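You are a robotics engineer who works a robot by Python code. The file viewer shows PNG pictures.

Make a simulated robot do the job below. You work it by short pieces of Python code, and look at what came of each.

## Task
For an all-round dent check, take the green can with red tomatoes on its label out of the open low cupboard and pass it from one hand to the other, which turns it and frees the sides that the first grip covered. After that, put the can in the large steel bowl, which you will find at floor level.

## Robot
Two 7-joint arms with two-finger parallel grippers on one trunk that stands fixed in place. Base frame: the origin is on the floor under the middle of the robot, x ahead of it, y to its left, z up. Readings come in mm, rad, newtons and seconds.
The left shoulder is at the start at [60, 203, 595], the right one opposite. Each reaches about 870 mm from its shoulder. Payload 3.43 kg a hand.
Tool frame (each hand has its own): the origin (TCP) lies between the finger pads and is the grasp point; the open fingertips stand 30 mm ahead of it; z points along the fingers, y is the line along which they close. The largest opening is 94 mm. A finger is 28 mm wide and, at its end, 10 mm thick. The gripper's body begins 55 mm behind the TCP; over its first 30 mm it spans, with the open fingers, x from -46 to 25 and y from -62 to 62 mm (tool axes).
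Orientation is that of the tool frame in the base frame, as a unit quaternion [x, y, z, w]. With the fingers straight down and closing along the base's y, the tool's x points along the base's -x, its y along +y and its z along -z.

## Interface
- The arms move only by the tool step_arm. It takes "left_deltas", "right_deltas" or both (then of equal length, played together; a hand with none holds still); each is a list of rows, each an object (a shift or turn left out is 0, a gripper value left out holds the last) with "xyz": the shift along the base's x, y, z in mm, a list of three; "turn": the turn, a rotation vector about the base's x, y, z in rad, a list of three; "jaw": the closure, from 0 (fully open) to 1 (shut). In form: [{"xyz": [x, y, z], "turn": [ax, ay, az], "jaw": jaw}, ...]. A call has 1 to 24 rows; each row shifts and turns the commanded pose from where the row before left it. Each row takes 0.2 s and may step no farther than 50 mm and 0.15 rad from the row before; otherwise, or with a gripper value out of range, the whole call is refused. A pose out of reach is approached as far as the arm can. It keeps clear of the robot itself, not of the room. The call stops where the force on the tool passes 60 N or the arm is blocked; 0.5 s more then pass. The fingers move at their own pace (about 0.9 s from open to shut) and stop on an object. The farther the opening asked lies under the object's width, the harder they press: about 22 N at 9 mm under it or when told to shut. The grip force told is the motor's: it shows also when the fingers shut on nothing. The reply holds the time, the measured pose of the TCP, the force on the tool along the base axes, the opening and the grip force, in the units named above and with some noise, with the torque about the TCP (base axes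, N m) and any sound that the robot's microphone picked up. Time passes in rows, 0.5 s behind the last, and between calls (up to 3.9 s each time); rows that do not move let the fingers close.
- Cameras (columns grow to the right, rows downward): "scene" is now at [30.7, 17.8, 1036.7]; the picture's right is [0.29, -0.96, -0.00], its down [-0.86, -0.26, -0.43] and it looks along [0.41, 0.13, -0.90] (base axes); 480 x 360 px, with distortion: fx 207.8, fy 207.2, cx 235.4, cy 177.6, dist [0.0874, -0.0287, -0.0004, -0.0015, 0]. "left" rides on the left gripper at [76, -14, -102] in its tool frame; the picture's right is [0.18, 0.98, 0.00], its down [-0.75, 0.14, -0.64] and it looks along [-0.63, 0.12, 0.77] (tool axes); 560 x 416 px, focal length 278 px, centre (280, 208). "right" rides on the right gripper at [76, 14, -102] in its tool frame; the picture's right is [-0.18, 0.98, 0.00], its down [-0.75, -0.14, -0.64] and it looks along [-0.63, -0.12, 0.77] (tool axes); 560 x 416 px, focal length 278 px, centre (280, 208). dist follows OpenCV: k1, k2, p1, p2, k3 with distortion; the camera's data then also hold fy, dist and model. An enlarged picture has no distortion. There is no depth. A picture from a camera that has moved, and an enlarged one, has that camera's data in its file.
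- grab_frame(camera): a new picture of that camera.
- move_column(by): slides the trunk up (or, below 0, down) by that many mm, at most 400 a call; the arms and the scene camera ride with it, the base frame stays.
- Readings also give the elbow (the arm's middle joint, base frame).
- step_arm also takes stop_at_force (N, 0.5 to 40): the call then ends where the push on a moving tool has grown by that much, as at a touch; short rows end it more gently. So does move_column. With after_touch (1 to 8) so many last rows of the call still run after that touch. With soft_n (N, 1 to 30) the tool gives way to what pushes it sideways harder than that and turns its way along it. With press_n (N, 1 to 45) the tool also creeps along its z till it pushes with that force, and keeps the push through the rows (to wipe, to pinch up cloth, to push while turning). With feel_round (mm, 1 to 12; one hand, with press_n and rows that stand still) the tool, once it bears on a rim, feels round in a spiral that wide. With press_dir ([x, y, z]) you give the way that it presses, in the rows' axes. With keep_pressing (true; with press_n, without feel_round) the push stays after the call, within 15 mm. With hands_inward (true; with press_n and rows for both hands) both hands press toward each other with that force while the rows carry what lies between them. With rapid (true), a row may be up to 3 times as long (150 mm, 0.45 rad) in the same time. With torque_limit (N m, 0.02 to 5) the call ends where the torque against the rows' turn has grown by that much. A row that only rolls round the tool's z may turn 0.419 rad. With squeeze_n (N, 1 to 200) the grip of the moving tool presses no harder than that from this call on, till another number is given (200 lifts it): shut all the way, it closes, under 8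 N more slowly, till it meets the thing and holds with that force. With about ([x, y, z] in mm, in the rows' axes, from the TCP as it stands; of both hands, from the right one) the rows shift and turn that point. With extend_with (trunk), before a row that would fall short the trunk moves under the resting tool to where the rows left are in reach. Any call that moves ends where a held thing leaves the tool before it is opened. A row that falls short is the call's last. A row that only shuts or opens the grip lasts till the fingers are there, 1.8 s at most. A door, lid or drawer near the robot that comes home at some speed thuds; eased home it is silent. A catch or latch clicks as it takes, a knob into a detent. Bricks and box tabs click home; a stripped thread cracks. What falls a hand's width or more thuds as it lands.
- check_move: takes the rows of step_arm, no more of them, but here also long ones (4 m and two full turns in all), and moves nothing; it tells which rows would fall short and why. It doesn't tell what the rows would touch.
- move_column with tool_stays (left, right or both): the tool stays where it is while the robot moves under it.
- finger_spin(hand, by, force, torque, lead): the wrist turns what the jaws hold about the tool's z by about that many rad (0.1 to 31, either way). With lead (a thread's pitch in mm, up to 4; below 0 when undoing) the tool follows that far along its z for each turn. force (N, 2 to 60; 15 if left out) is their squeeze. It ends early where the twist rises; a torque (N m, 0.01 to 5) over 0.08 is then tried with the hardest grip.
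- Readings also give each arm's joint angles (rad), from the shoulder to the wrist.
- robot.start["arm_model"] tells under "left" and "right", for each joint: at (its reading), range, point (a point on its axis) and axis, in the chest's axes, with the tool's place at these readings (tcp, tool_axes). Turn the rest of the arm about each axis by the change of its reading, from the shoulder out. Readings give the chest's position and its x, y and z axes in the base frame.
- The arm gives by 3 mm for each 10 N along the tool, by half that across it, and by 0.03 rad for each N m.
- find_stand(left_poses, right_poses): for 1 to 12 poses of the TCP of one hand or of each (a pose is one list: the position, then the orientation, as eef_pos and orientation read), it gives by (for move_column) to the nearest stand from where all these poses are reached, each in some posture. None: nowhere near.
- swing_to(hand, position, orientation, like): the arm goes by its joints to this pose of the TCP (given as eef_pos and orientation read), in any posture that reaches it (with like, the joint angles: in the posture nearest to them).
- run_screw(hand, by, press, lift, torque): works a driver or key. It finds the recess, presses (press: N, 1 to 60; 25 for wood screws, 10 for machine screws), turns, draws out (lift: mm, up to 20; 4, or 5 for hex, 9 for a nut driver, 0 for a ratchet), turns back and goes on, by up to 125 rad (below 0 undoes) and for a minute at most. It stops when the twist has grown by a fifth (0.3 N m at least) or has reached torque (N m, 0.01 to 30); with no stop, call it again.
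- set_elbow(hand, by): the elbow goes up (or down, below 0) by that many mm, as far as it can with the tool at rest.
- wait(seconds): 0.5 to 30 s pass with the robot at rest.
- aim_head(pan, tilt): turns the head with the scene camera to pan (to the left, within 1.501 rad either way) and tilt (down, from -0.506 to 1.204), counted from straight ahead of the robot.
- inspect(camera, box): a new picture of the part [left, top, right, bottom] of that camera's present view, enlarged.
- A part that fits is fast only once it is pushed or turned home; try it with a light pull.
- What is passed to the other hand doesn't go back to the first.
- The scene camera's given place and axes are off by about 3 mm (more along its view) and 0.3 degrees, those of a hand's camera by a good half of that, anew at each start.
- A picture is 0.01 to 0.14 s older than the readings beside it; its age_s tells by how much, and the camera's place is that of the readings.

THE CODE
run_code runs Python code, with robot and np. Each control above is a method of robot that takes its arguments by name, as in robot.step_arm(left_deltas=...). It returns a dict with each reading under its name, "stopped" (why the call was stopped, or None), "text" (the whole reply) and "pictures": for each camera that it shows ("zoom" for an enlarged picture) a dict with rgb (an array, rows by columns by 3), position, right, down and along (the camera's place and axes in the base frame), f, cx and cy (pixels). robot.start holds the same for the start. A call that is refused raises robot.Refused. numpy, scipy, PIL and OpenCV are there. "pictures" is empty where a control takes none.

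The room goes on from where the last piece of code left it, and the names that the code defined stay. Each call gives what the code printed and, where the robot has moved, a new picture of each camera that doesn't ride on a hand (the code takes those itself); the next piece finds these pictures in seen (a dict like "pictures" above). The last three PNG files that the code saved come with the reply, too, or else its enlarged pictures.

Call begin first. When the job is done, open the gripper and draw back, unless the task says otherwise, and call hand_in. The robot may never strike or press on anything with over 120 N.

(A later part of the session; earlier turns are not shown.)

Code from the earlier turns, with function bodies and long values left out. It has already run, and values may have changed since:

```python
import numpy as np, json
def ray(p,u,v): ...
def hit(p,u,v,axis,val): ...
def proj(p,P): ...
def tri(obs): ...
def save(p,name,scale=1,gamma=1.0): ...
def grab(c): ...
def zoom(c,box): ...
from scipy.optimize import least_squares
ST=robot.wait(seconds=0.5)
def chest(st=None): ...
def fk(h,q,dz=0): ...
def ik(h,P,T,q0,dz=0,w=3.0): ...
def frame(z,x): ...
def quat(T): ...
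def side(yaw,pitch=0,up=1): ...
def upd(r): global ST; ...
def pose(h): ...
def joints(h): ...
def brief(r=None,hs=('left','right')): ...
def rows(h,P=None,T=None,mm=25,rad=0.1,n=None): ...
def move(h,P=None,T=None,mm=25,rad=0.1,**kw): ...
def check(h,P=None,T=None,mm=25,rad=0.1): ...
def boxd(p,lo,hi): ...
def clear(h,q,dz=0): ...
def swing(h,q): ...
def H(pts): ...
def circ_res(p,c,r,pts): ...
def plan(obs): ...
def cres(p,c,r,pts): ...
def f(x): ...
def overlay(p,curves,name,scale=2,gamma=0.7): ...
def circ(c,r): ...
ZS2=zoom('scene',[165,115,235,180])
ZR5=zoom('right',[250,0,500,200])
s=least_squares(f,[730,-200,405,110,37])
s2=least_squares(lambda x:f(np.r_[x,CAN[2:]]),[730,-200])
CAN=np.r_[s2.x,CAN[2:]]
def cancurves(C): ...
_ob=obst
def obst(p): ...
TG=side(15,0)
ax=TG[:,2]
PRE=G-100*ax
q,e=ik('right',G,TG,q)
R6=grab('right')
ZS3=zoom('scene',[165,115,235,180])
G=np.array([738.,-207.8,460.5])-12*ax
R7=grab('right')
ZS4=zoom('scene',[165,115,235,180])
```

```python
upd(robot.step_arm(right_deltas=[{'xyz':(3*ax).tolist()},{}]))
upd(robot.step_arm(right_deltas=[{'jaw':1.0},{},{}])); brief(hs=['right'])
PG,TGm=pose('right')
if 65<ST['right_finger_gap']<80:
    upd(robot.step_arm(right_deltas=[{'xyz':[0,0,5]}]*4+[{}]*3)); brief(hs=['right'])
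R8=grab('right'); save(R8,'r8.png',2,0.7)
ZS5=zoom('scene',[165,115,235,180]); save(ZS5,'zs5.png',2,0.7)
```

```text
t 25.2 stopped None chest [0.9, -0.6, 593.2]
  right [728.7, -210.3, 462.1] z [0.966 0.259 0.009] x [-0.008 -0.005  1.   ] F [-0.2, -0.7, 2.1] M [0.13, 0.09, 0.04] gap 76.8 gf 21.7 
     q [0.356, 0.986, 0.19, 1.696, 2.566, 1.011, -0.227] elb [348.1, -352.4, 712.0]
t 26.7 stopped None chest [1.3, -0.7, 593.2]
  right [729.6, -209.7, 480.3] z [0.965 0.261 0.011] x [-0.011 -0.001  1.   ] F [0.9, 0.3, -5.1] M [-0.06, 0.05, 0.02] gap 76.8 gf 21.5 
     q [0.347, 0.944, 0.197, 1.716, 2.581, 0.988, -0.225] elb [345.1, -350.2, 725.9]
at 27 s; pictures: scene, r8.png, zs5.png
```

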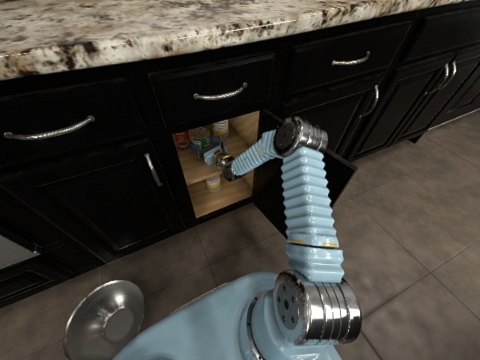

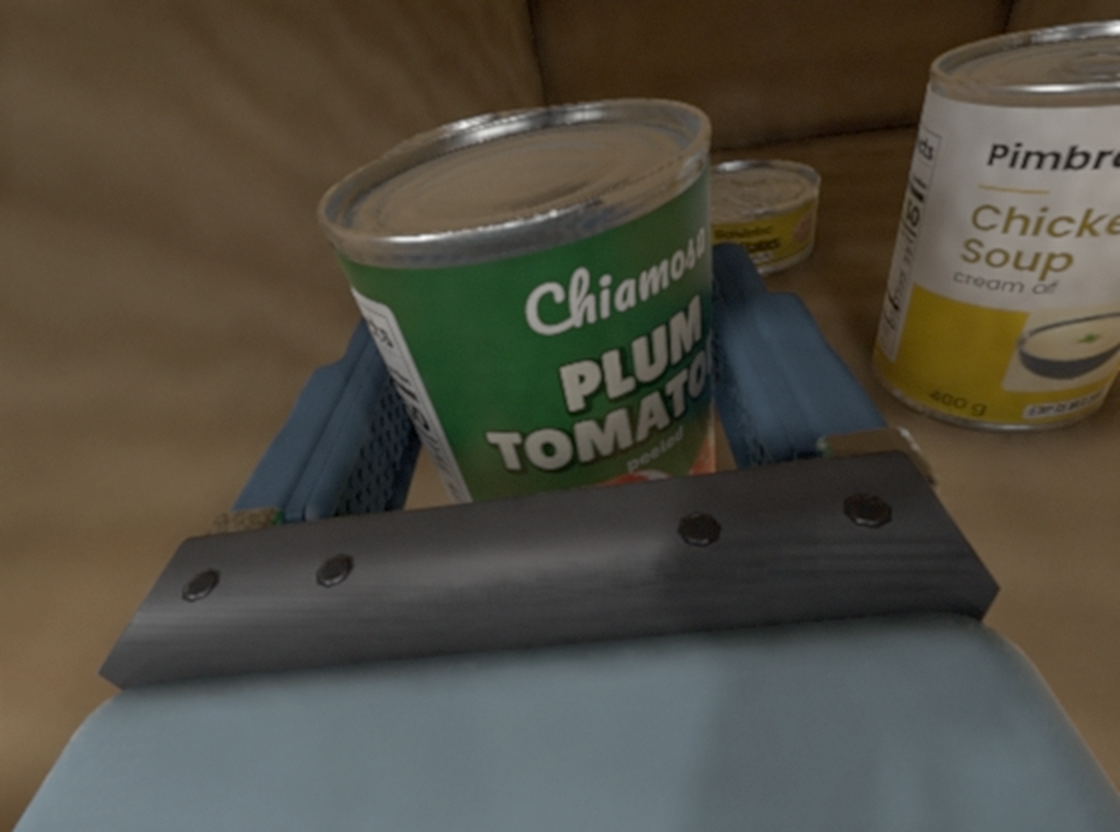

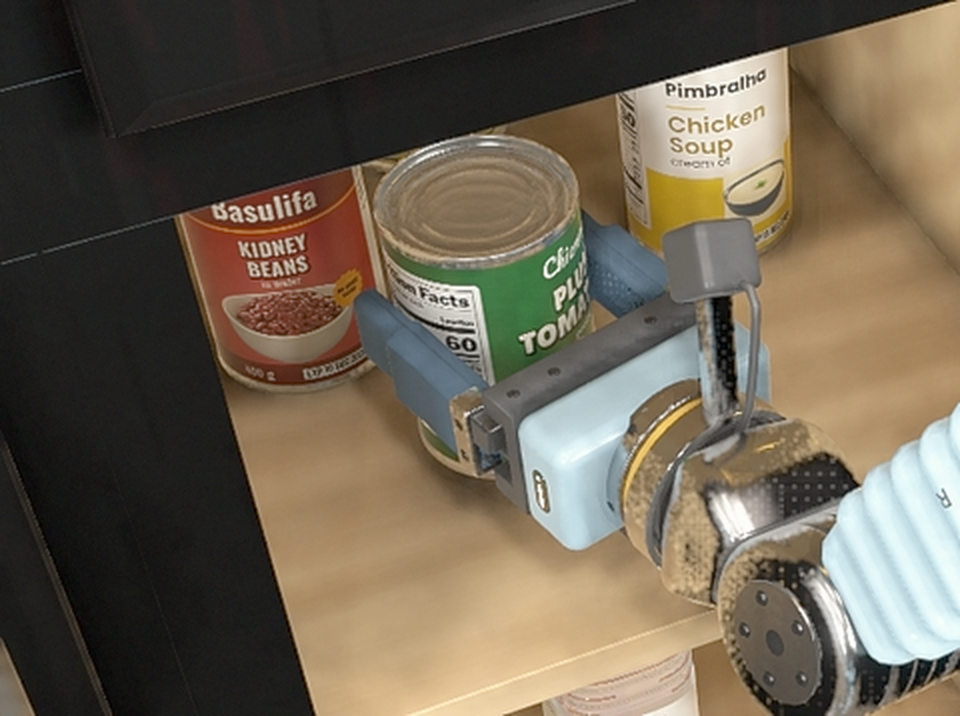

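```python
print(move('right',[640,-215,482],side(15),mm=12)['stopped'])
print(move('right',[520,-195,482],side(27),mm=12,rad=0.05)['stopped']); brief(hs=['right']); print(clear('right',joints('right')))
q=joints('right')
for P,yaw in (([470,-110,482],50),([430,-30,480],72),([410,30,480],90)):
    q,e=ik('right',np.array(P),side(yaw),q);print(q,round(e,1),clear('right',q))
TD=frame([0,0,-1],[-1,0,0])
q=joints('left')
for P in ([410,200,660],[410,40,620],[410,40,515],[390,200,450],[367,325,300],[367,325,100]):
    q,e=ik('left',np.array(P),TD,q);print(q,round(e,1),clear('left',q))
R9=grab('right'); save(R9,'r9.png',2,0.7)
```

```text
None
None
t 31.3 stopped None chest [0.9, -0.7, 593.2]
  right [520.0, -194.0, 483.5] z [ 0.89   0.457 -0.006] x [0.006 0.001 1.   ] F [-0.7, -0.6, -4.4] M [-0.04, 0.05, 0.01] gap 76.8 gf 21.5 
     q [0.506, 0.693, 0.113, 2.402, 2.278, 1.321, -0.323] elb [278.4, -394.2, 784.7]
tcp [ 518. -195.  484.] elb [ 278. -395.  780.] wr [ 335. -288.  485.] arm:door 37 grip:shelf 79
[ 0.437  0.728  0.105  2.405  1.945  1.236 -0.246] 0.0 tcp [ 470. -110.  482.] elb [ 293. -381.  776.] wr [ 338. -267.  482.] arm:door 52 grip:lframe 72
[ 0.303  0.793  0.121  2.332  1.68   1.151 -0.101] 0.0 tcp [430. -30. 480.] elb [ 319. -349.  770.] wr [ 367. -225.  480.] arm:door 83 grip:handle 44
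[0.154 0.87  0.131 2.185 1.456 1.13  0.107] 0.0 tcp [410.  30. 480.] elb [ 343. -306.  763.] wr [ 410. -175.  480.] arm:handle 80 grip:handle 68
[-0.089  0.057  0.183  1.905 -0.361  1.296  0.392] 0.0 tcp [410. 200. 660.] elb [115. 308. 918.] wr [410. 200. 865.] arm:drh 80 grip:drh 89
[-0.362  0.322  0.268  1.876 -0.395  1.195  0.816] 0.0 tcp [410.  40. 620.] elb [189. 254. 910.] wr [410.  40. 825.] arm:drh 80 grip:handle 84
[-0.339  0.454  0.204  2.049 -0.507  0.899  0.901] 0.0 tcp [410.  40. 515.] elb [230. 239. 892.] wr [410.  40. 720.] arm:handle 77 grip:handle 84
[-0.033  0.321  0.041  2.305 -0.634  0.641  0.609] 0.0 tcp [390. 200. 450.] elb [203. 304. 891.] wr [390. 200. 655.] arm:drh 113 grip:leftcab 142
[ 0.158  0.65  -0.324  2.28  -0.927  0.158  0.506] 0.1 tcp [367. 325. 300.] elb [290. 334. 814.] wr [367. 325. 505.] arm:drh 155 grip:leftcab 165
[ 0.731  1.218  0.132  1.916 -2.07   0.447  1.369] 0.3 tcp [367. 325. 100.] elb [312. 438. 598.] wr [367. 325. 305.] arm:floor 145 grip:floor 70
at 31 s; pictures: scene, r9.png
```

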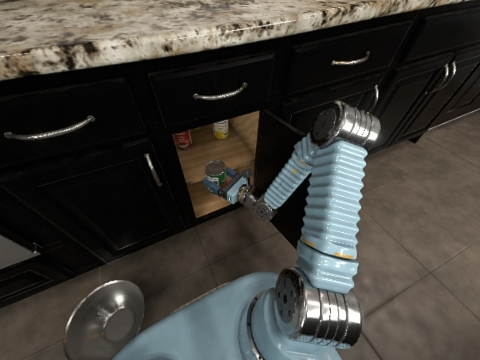

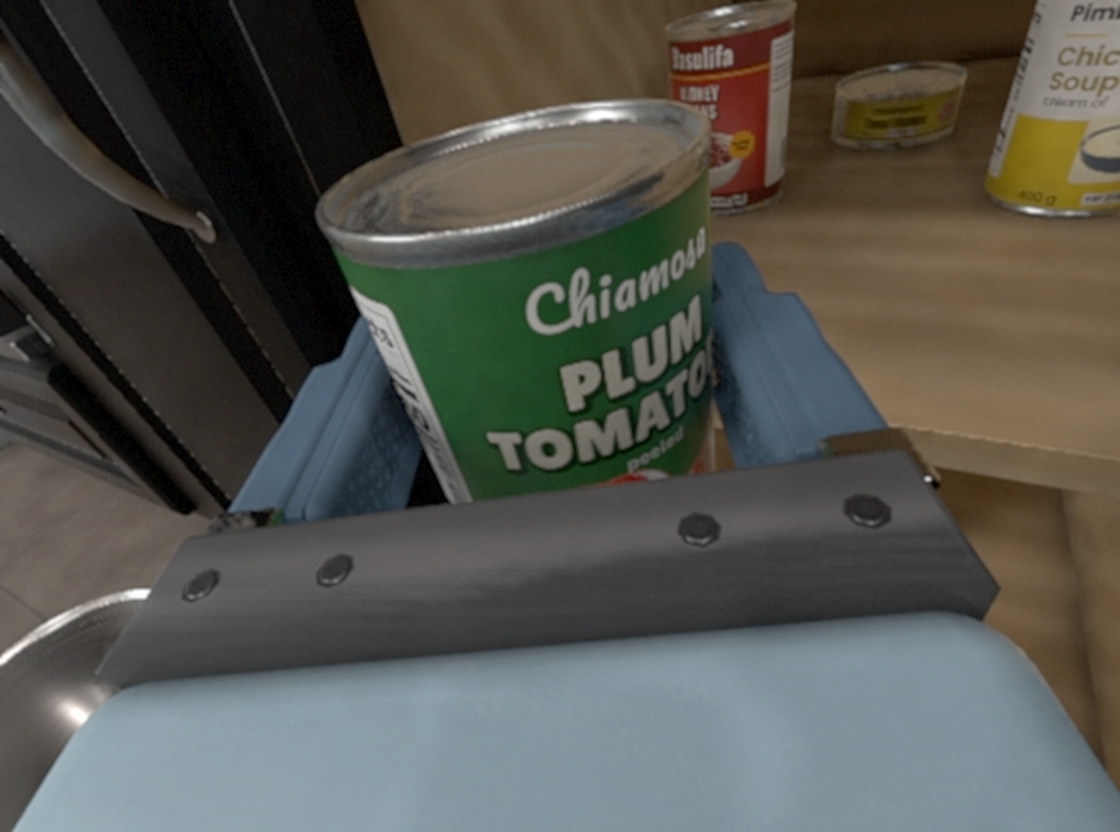

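```python
for P,yaw in (([465,-115,482],50),([420,-35,480],72),([400,30,480],90)):
    r=move('right',P,side(yaw),mm=15,rad=0.06)
    print(r['stopped'],clear('right',joints('right')))
    if r['stopped']: break
upd(robot.aim_head(pan=0.1,tilt=0.98)); brief()
S2=grab('scene')
P,T=pose('right'); u,v=proj(S2,P)
ZH=zoom('scene',[int(u-50),int(v-42),int(u+50),int(v+33)]); save(ZH,'zh.png',2,0.7)
R10=grab('right'); save(R10,'r10.png',2,0.7)
```

```text
None tcp [ 464. -116.  487.] elb [ 286. -385.  781.] wr [ 332. -273.  486.] arm:door 49 grip:lframe 80
None tcp [419. -36. 479.] elb [ 314. -358.  769.] wr [ 355. -231.  479.] arm:door 76 grip:handle 55
None tcp [397.  30. 483.] elb [ 340. -316.  761.] wr [ 399. -175.  481.] arm:handle 91 grip:handle 81
t 38.3 stopped None chest [1.0, -0.4, 593.2]
  left [469.5, 358.4, 681.6] z [-0.002  0.    -1.   ] x [-1.     0.     0.002] F [0.7, 0.2, -0.4] M [0.01, -0.02, 0.01] gap 94.2 gf 0.1 
     q [0.119, 0.164, 0.007, 1.534, -0.353, 1.412, -0.061] elb [151.3, 326.0, 904.2]
  right [398.5, 31.3, 482.5] z [-0.008  1.     0.008] x [-0.004 -0.008  1.   ] F [-0.2, 0.7, -3.9] M [-0.04, 0.02, -0.01] gap 76.8 gf 22.5 
     q [0.195, 0.864, 0.173, 2.225, 1.447, 1.105, 0.075] elb [341.0, -315.3, 762.0]
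at 38 s; pictures: scene, zh.png, r10.png
```

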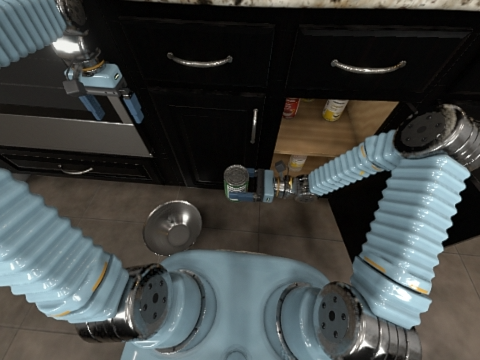

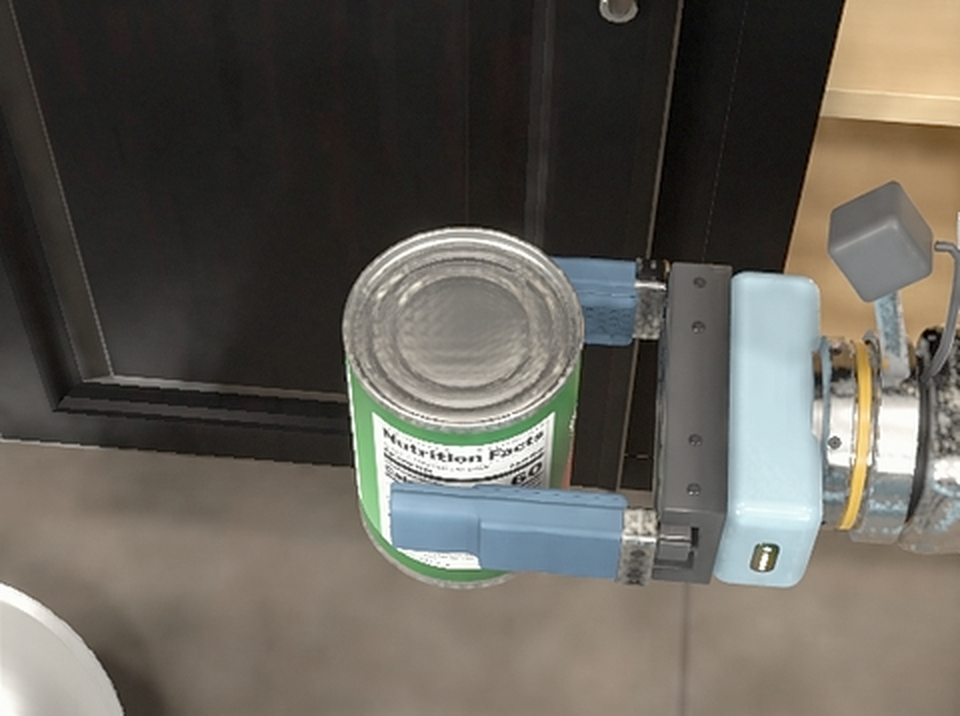

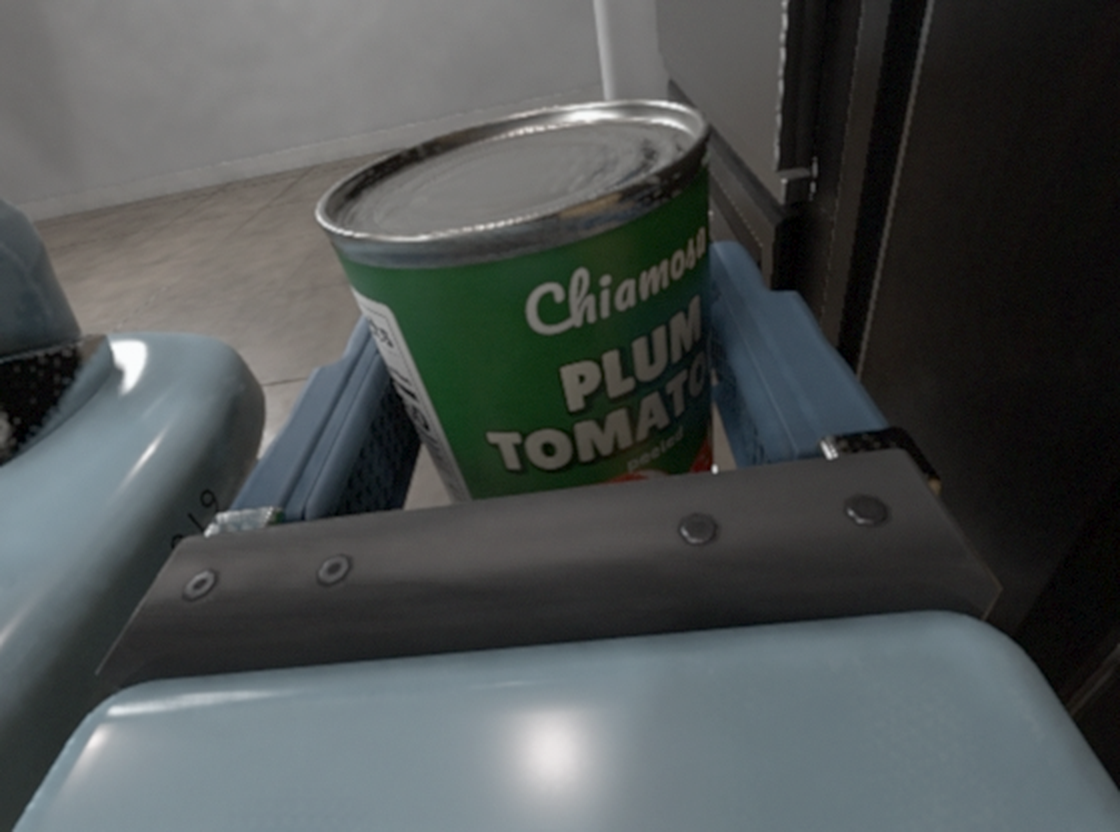

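```python
obs=[(ZH,1,H([(343,325),(365,270),(410,237),(465,226),(525,241),(568,281),(584,330)])),
     (R10,1,H([(315,215),(335,183),(400,149),(480,121),(560,105),(640,99),(690,106),(711,128)]))]
s=least_squares(lambda x:f(np.r_[x[:3],0,x[3]]),[398,41,532,38]);print(s.x,s.fun.round(1))
TOP=s.x[:3]
r=move('left',[330,330,620],TD,mm=20);print(r['stopped'])
L1=grab('left'); save(L1,'l1.png',2,0.7)
r=move('left',[370,180,630],TD,mm=20);print(r['stopped'])
r=move('left',[TOP[0],TOP[1],615],TD,mm=15); brief()
L2=grab('left'); overlay(L2,[circ(TOP,s.x[3])],'l2.png')
R11=grab('right')
ZH2=zoom('scene',[int(u-60),int(v-65),int(u+60),int(v+25)]); save(ZH2,'zh.png',2,0.7)
```

```text
[397.914  39.589 531.813  37.178] [ 0.6 -0.1  0.   0.3  0.2 -0.1  1.  -0.8 -0.1 -0.1  0.3  0.1  0.  -0.2 -0.9]
None
None
t 45.8 stopped None chest [1.0, -0.8, 593.2]
  left [399.6, 36.9, 614.1] z [ 0.002  0.004 -1.   ] x [-1.     0.    -0.002] F [0.2, -0.3, -0.5] M [0.0, -0.01, 0.01] gap 94.2 gf 0.0 
     q [-0.284, 0.314, 0.384, 1.925, -0.431, 1.183, 0.88] elb [188.6, 264.2, 910.9]
  right [398.5, 31.0, 482.5] z [-0.008  1.     0.008] x [-0.004 -0.008  1.   ] F [-0.2, -1.1, -4.2] M [-0.04, 0.0, -0.01] gap 76.8 gf 22.3 
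     q [0.195, 0.864, 0.173, 2.225, 1.447, 1.105, 0.075] elb [340.1, -316.7, 760.8]
at 46 s; pictures: scene, l1.png, l2.png, zh.png
```

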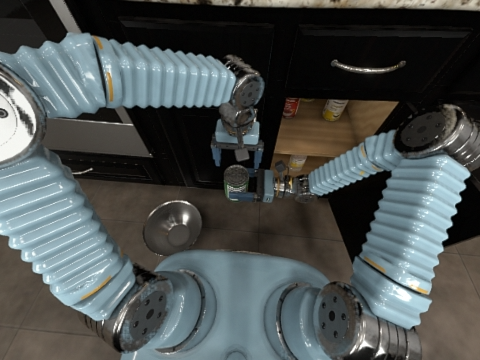

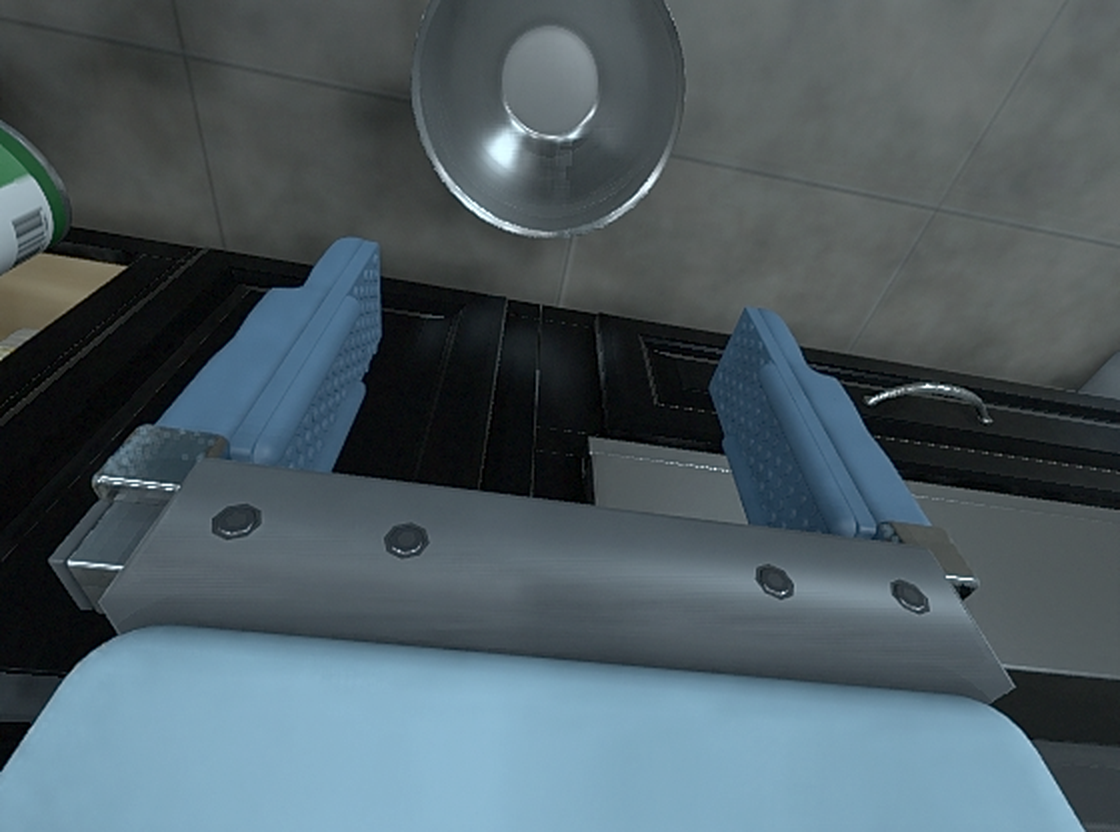

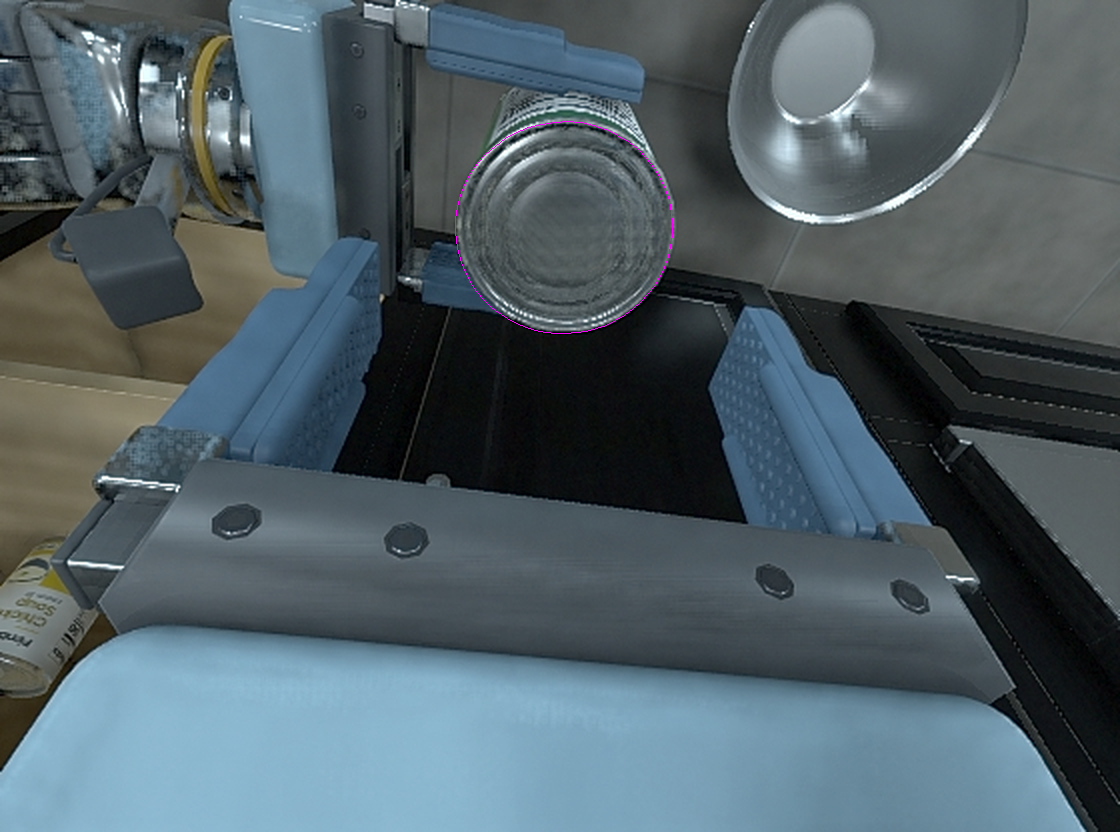

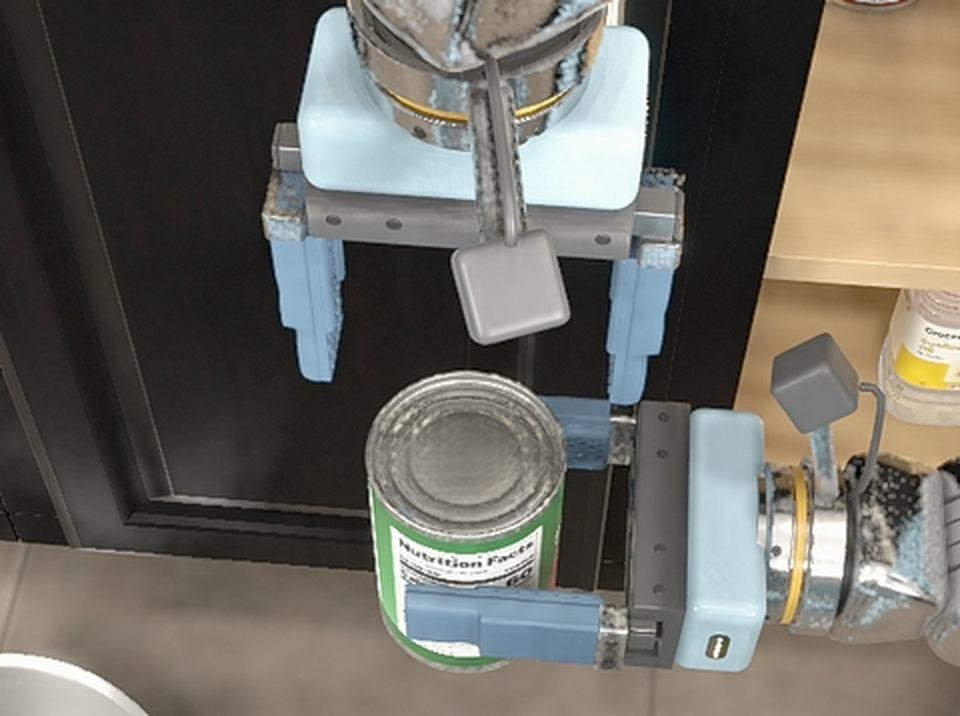

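```python
upd(robot.step_arm(left_deltas=[{'jaw':0.04},{}]))
r=move('left',[TOP[0],40.2,570],TD,mm=10); upd(robot.wait(seconds=0.5)); brief(hs=['left'])
p,_=pose('left')
if np.linalg.norm(p[:2]-[TOP[0],40.2])>1.5:
    move('left',[TOP[0],40.2,570],TD,mm=10); upd(robot.wait(seconds=0.5)); brief(hs=['left'])
L3=grab('left'); overlay(L3,[circ(TOP,37.5)],'l3.png')
R12=grab('right'); save(R12,'r12.png',2,0.7)
ZH3=zoom('scene',[int(u-50),int(v-50),int(u+50),int(v+25)]); save(ZH3,'zh.png',2,0.7)
```

```text
t 48.3 stopped None chest [1.0, -0.8, 593.2]
  left [397.7, 40.5, 569.9] z [ 0.004 -0.004 -1.   ] x [-1.    -0.    -0.004] F [-0.7, -0.2, -0.1] M [-0.02, 0.0, -0.01] gap 89.9 gf 0.0 
     q [-0.269, 0.354, 0.354, 2.019, -0.473, 1.045, 0.908] elb [201.0, 260.6, 904.6]
at 48 s; pictures: scene, l3.png, r12.png, zh.png
```

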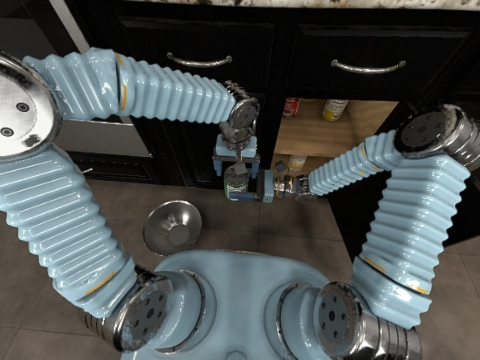

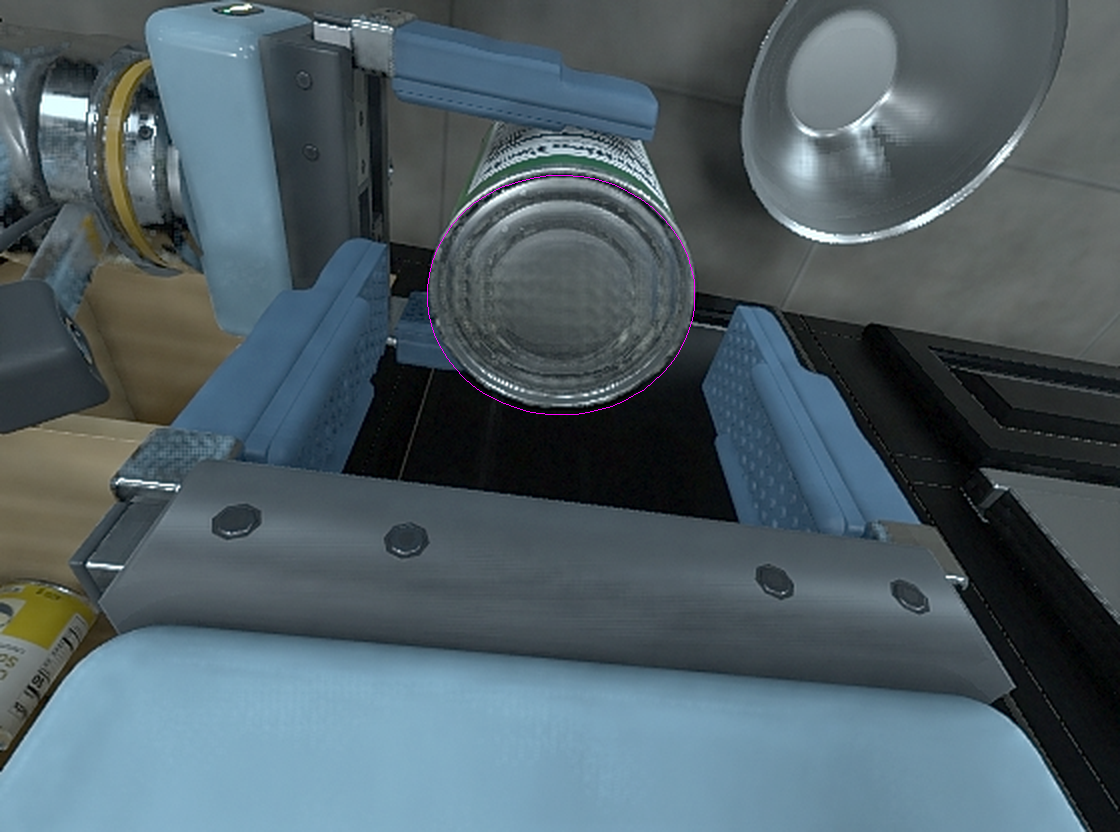

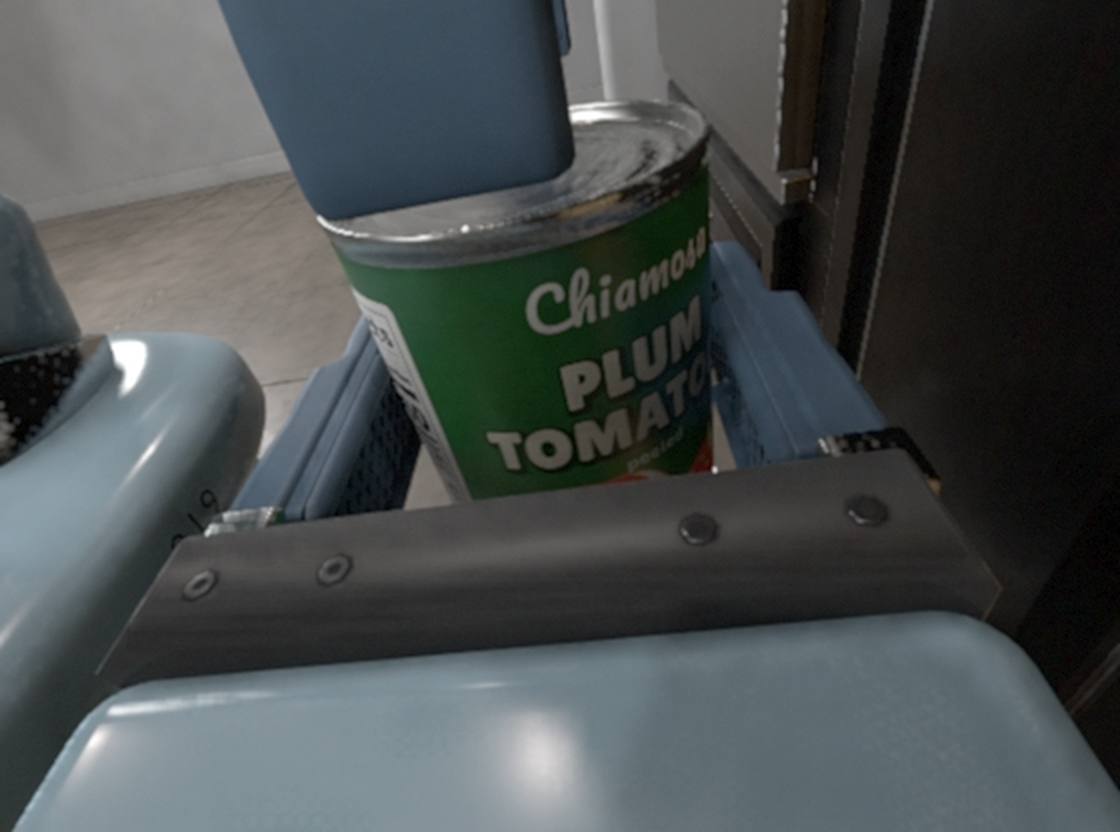

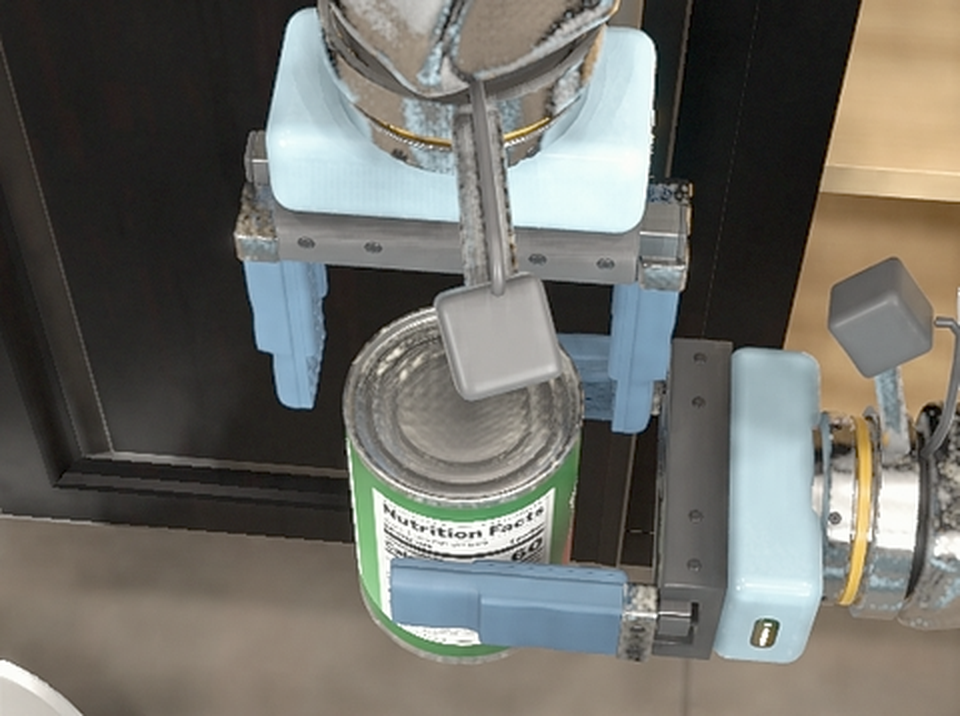

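```python
r=move('left',[TOP[0],40.0,519],TD,mm=5,stop_at_force=4); print(r['text'][:300] if r['stopped'] else ''); brief()
L4=grab('left'); overlay(L4,[circ(TOP,37.5)],'l3.png')
R13=grab('right'); save(R13,'r12.png',2,0.7)
ZH3=zoom('scene',[int(u-50),int(v-50),int(u+50),int(v+25)]); save(ZH3,'zh.png',2,0.7)
```

```text
t 51.1 stopped None chest [1.0, -0.9, 593.2]
  left [398.8, 42.6, 518.8] z [ 0.    -0.002 -1.   ] x [-1.  0. -0.] F [0.2, -0.1, -0.6] M [0.02, 0.03, -0.01] gap 89.9 gf 0.0 
     q [-0.265, 0.426, 0.309, 2.093, -0.543, 0.908, 0.955] elb [224.9, 251.9, 897.8]
  right [398.5, 30.9, 482.5] z [-0.008  1.     0.008] x [-0.004 -0.008  1.   ] F [0.7, 0.7, -4.2] M [-0.04, -0.01, 0.02] gap 76.8 gf 21.4 
     q [0.195, 0.864, 0.173, 2.227, 1.447, 1.105, 0.075] elb [340.4, -316.0, 762.9]
at 51 s; pictures: scene, l3.png, r12.png, zh.png
```

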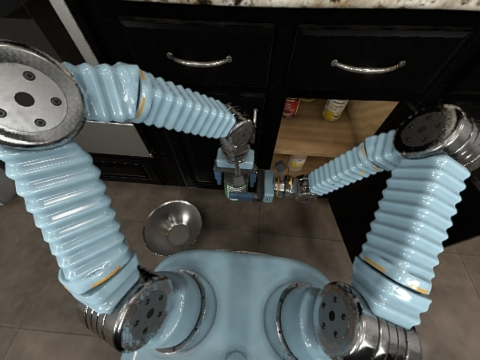

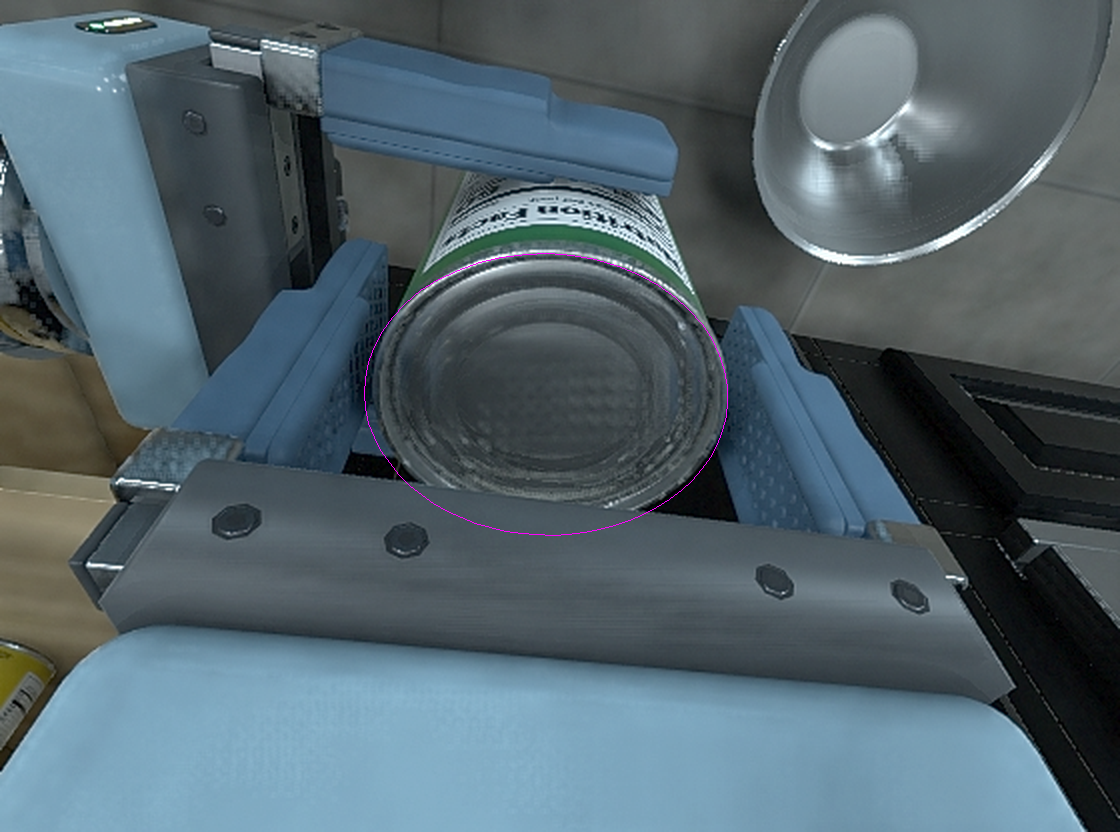

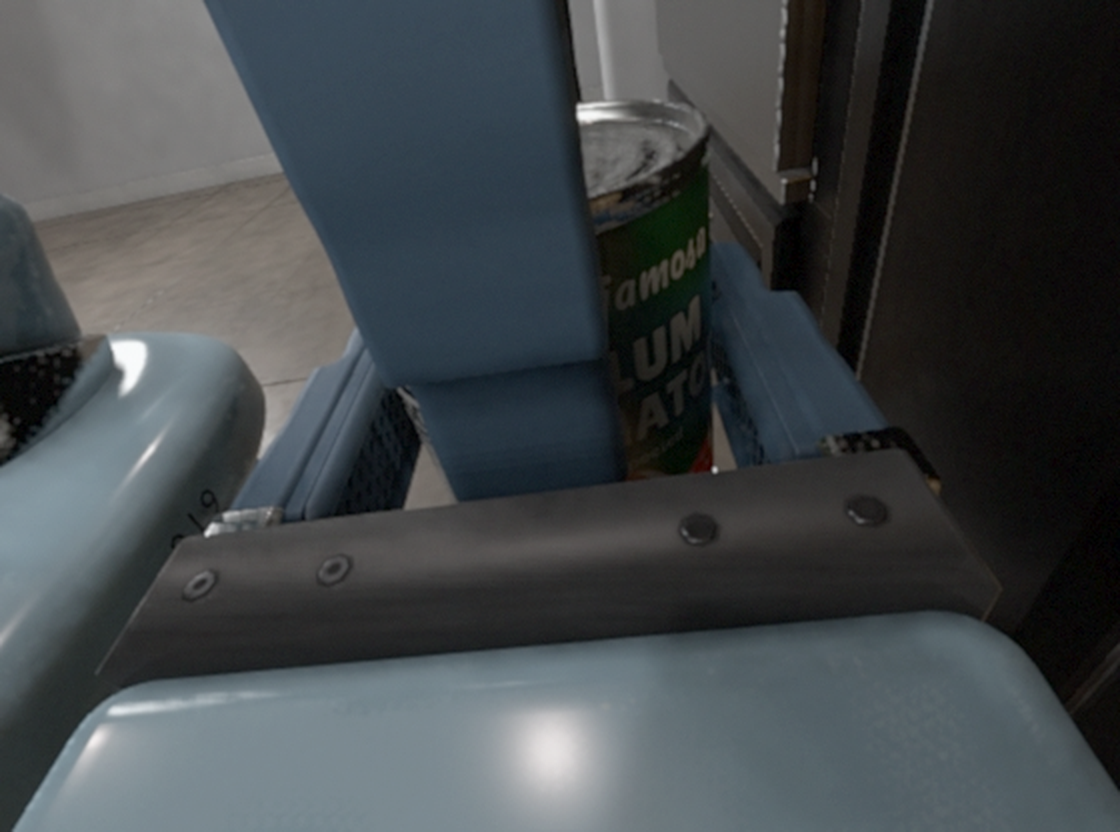

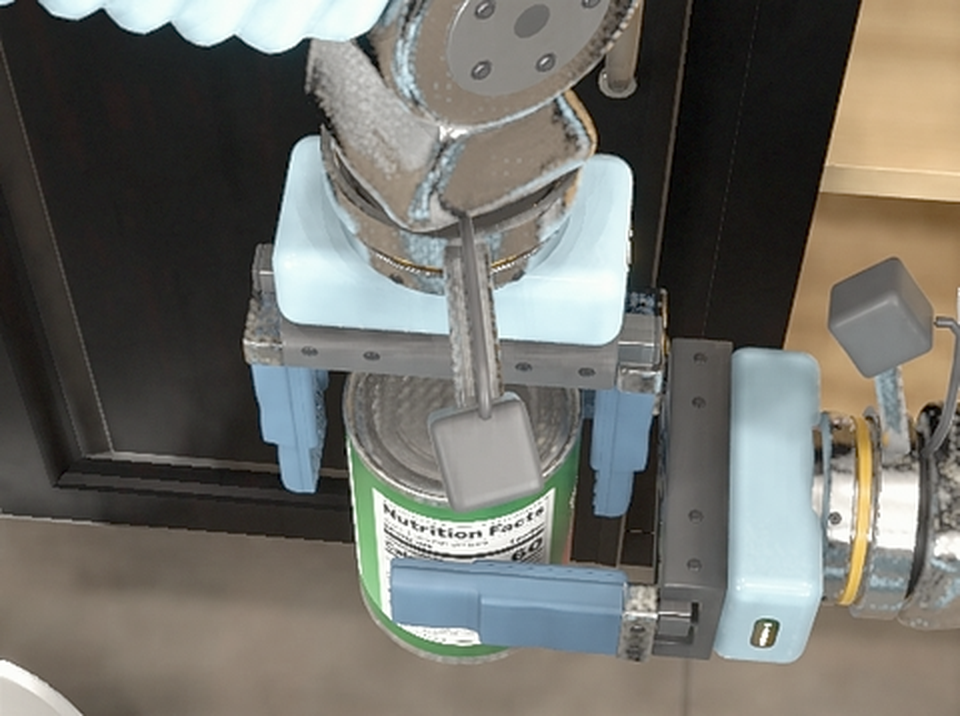

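```python
upd(robot.step_arm(left_deltas=[{'xyz':[-0.7,-2.2,-1.0]},{},{}])); brief(hs=['left'])
upd(robot.step_arm(left_deltas=[{'jaw':1.0},{},{},{}])); brief()
L5=grab('left'); save(L5,'l5.png',2,0.7)
```

```text
t 51.9 stopped None chest [1.0, -0.9, 593.2]
  left [397.6, 39.6, 516.7] z [ 0.    -0.002 -1.   ] x [-1.  0. -0.] F [0.7, -0.2, 0.6] M [-0.03, -0.03, 0.04] gap 89.9 gf 0.1 
     q [-0.271, 0.433, 0.309, 2.094, -0.546, 0.904, 0.963] elb [230.2, 252.7, 896.4]
t 53.3 stopped None chest [1.0, -0.9, 593.2]
  left [397.3, 39.7, 516.9] z [-0.002  0.    -1.   ] x [-1.     0.     0.002] F [-0.4, 2.0, 1.0] M [0.06, -0.05, 0.02] gap 76.2 gf 22.2 
     q [-0.271, 0.433, 0.309, 2.093, -0.543, 0.908, 0.963] elb [230.2, 252.7, 896.4]
  right [398.0, 29.2, 481.7] z [-0.004  1.     0.01 ] x [-0.002 -0.01   1.   ] F [-0.1, -2.0, -5.4] M [-0.08, 0.03, -0.05] gap 76.8 gf 21.9 
     q [0.197, 0.864, 0.173, 2.225, 1.445, 1.107, 0.075] elb [338.8, -314.7, 761.4]
at 53 s; pictures: scene, l5.png
```

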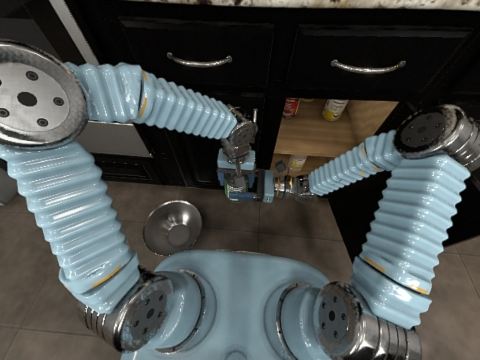

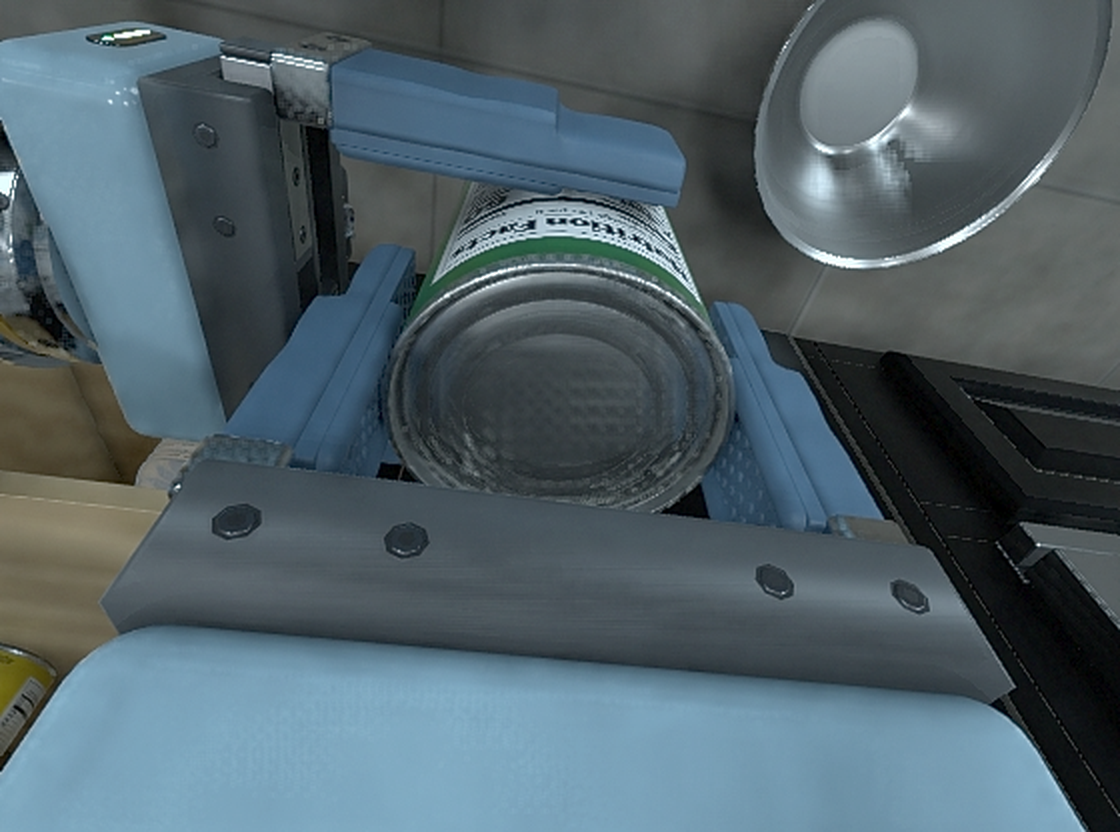

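```python
upd(robot.step_arm(right_deltas=[{'jaw':0.0},{},{},{}])); upd(robot.wait(seconds=0.7)); brief()
q,e=ik('right',np.array([398,-70,482]),side(90),joints('right'));print(q,clear('right',q))
if ST['left_finger_gap']>70 and ST['left_ft_force'][2]<-3:
    r=move('right',[398,-70,482],side(90),mm=10); brief(); print(clear('right',joints('right')))
R14=grab('right'); save(R14,'r14.png',2,0.7)
ZH4=zoom('scene',[int(u-50),int(v-50),int(u+50),int(v+25)]); save(ZH4,'zh.png',2,0.7)
```

```text
t 55.2 stopped None chest [1.0, -0.9, 593.2]
  left [397.0, 39.5, 516.5] z [-0.004  0.    -1.   ] x [-1.     0.     0.004] F [-0.4, -0.8, -0.3] M [-0.03, 0.01, -0.01] gap 76.2 gf 22.5 
     q [-0.271, 0.436, 0.307, 2.091, -0.545, 0.906, 0.963] elb [227.8, 250.3, 894.6]
  right [397.9, 31.2, 483.2] z [-0.005  1.     0.001] x [-0.001 -0.001  1.   ] F [-0.7, -0.3, -0.3] M [0.0, 0.0, -0.04] gap 93.6 gf 0.1 
     q [0.192, 0.859, 0.173, 2.229, 1.449, 1.098, 0.08] elb [338.5, -313.7, 763.6]
[0.332 0.756 0.034 2.207 1.2   1.258 0.185] tcp [398. -70. 482.] elb [ 308. -360.  776.] wr [ 398. -275.  482.] arm:door 59 grip:handle 82
at 55 s; pictures: scene, r14.png, zh.png
```

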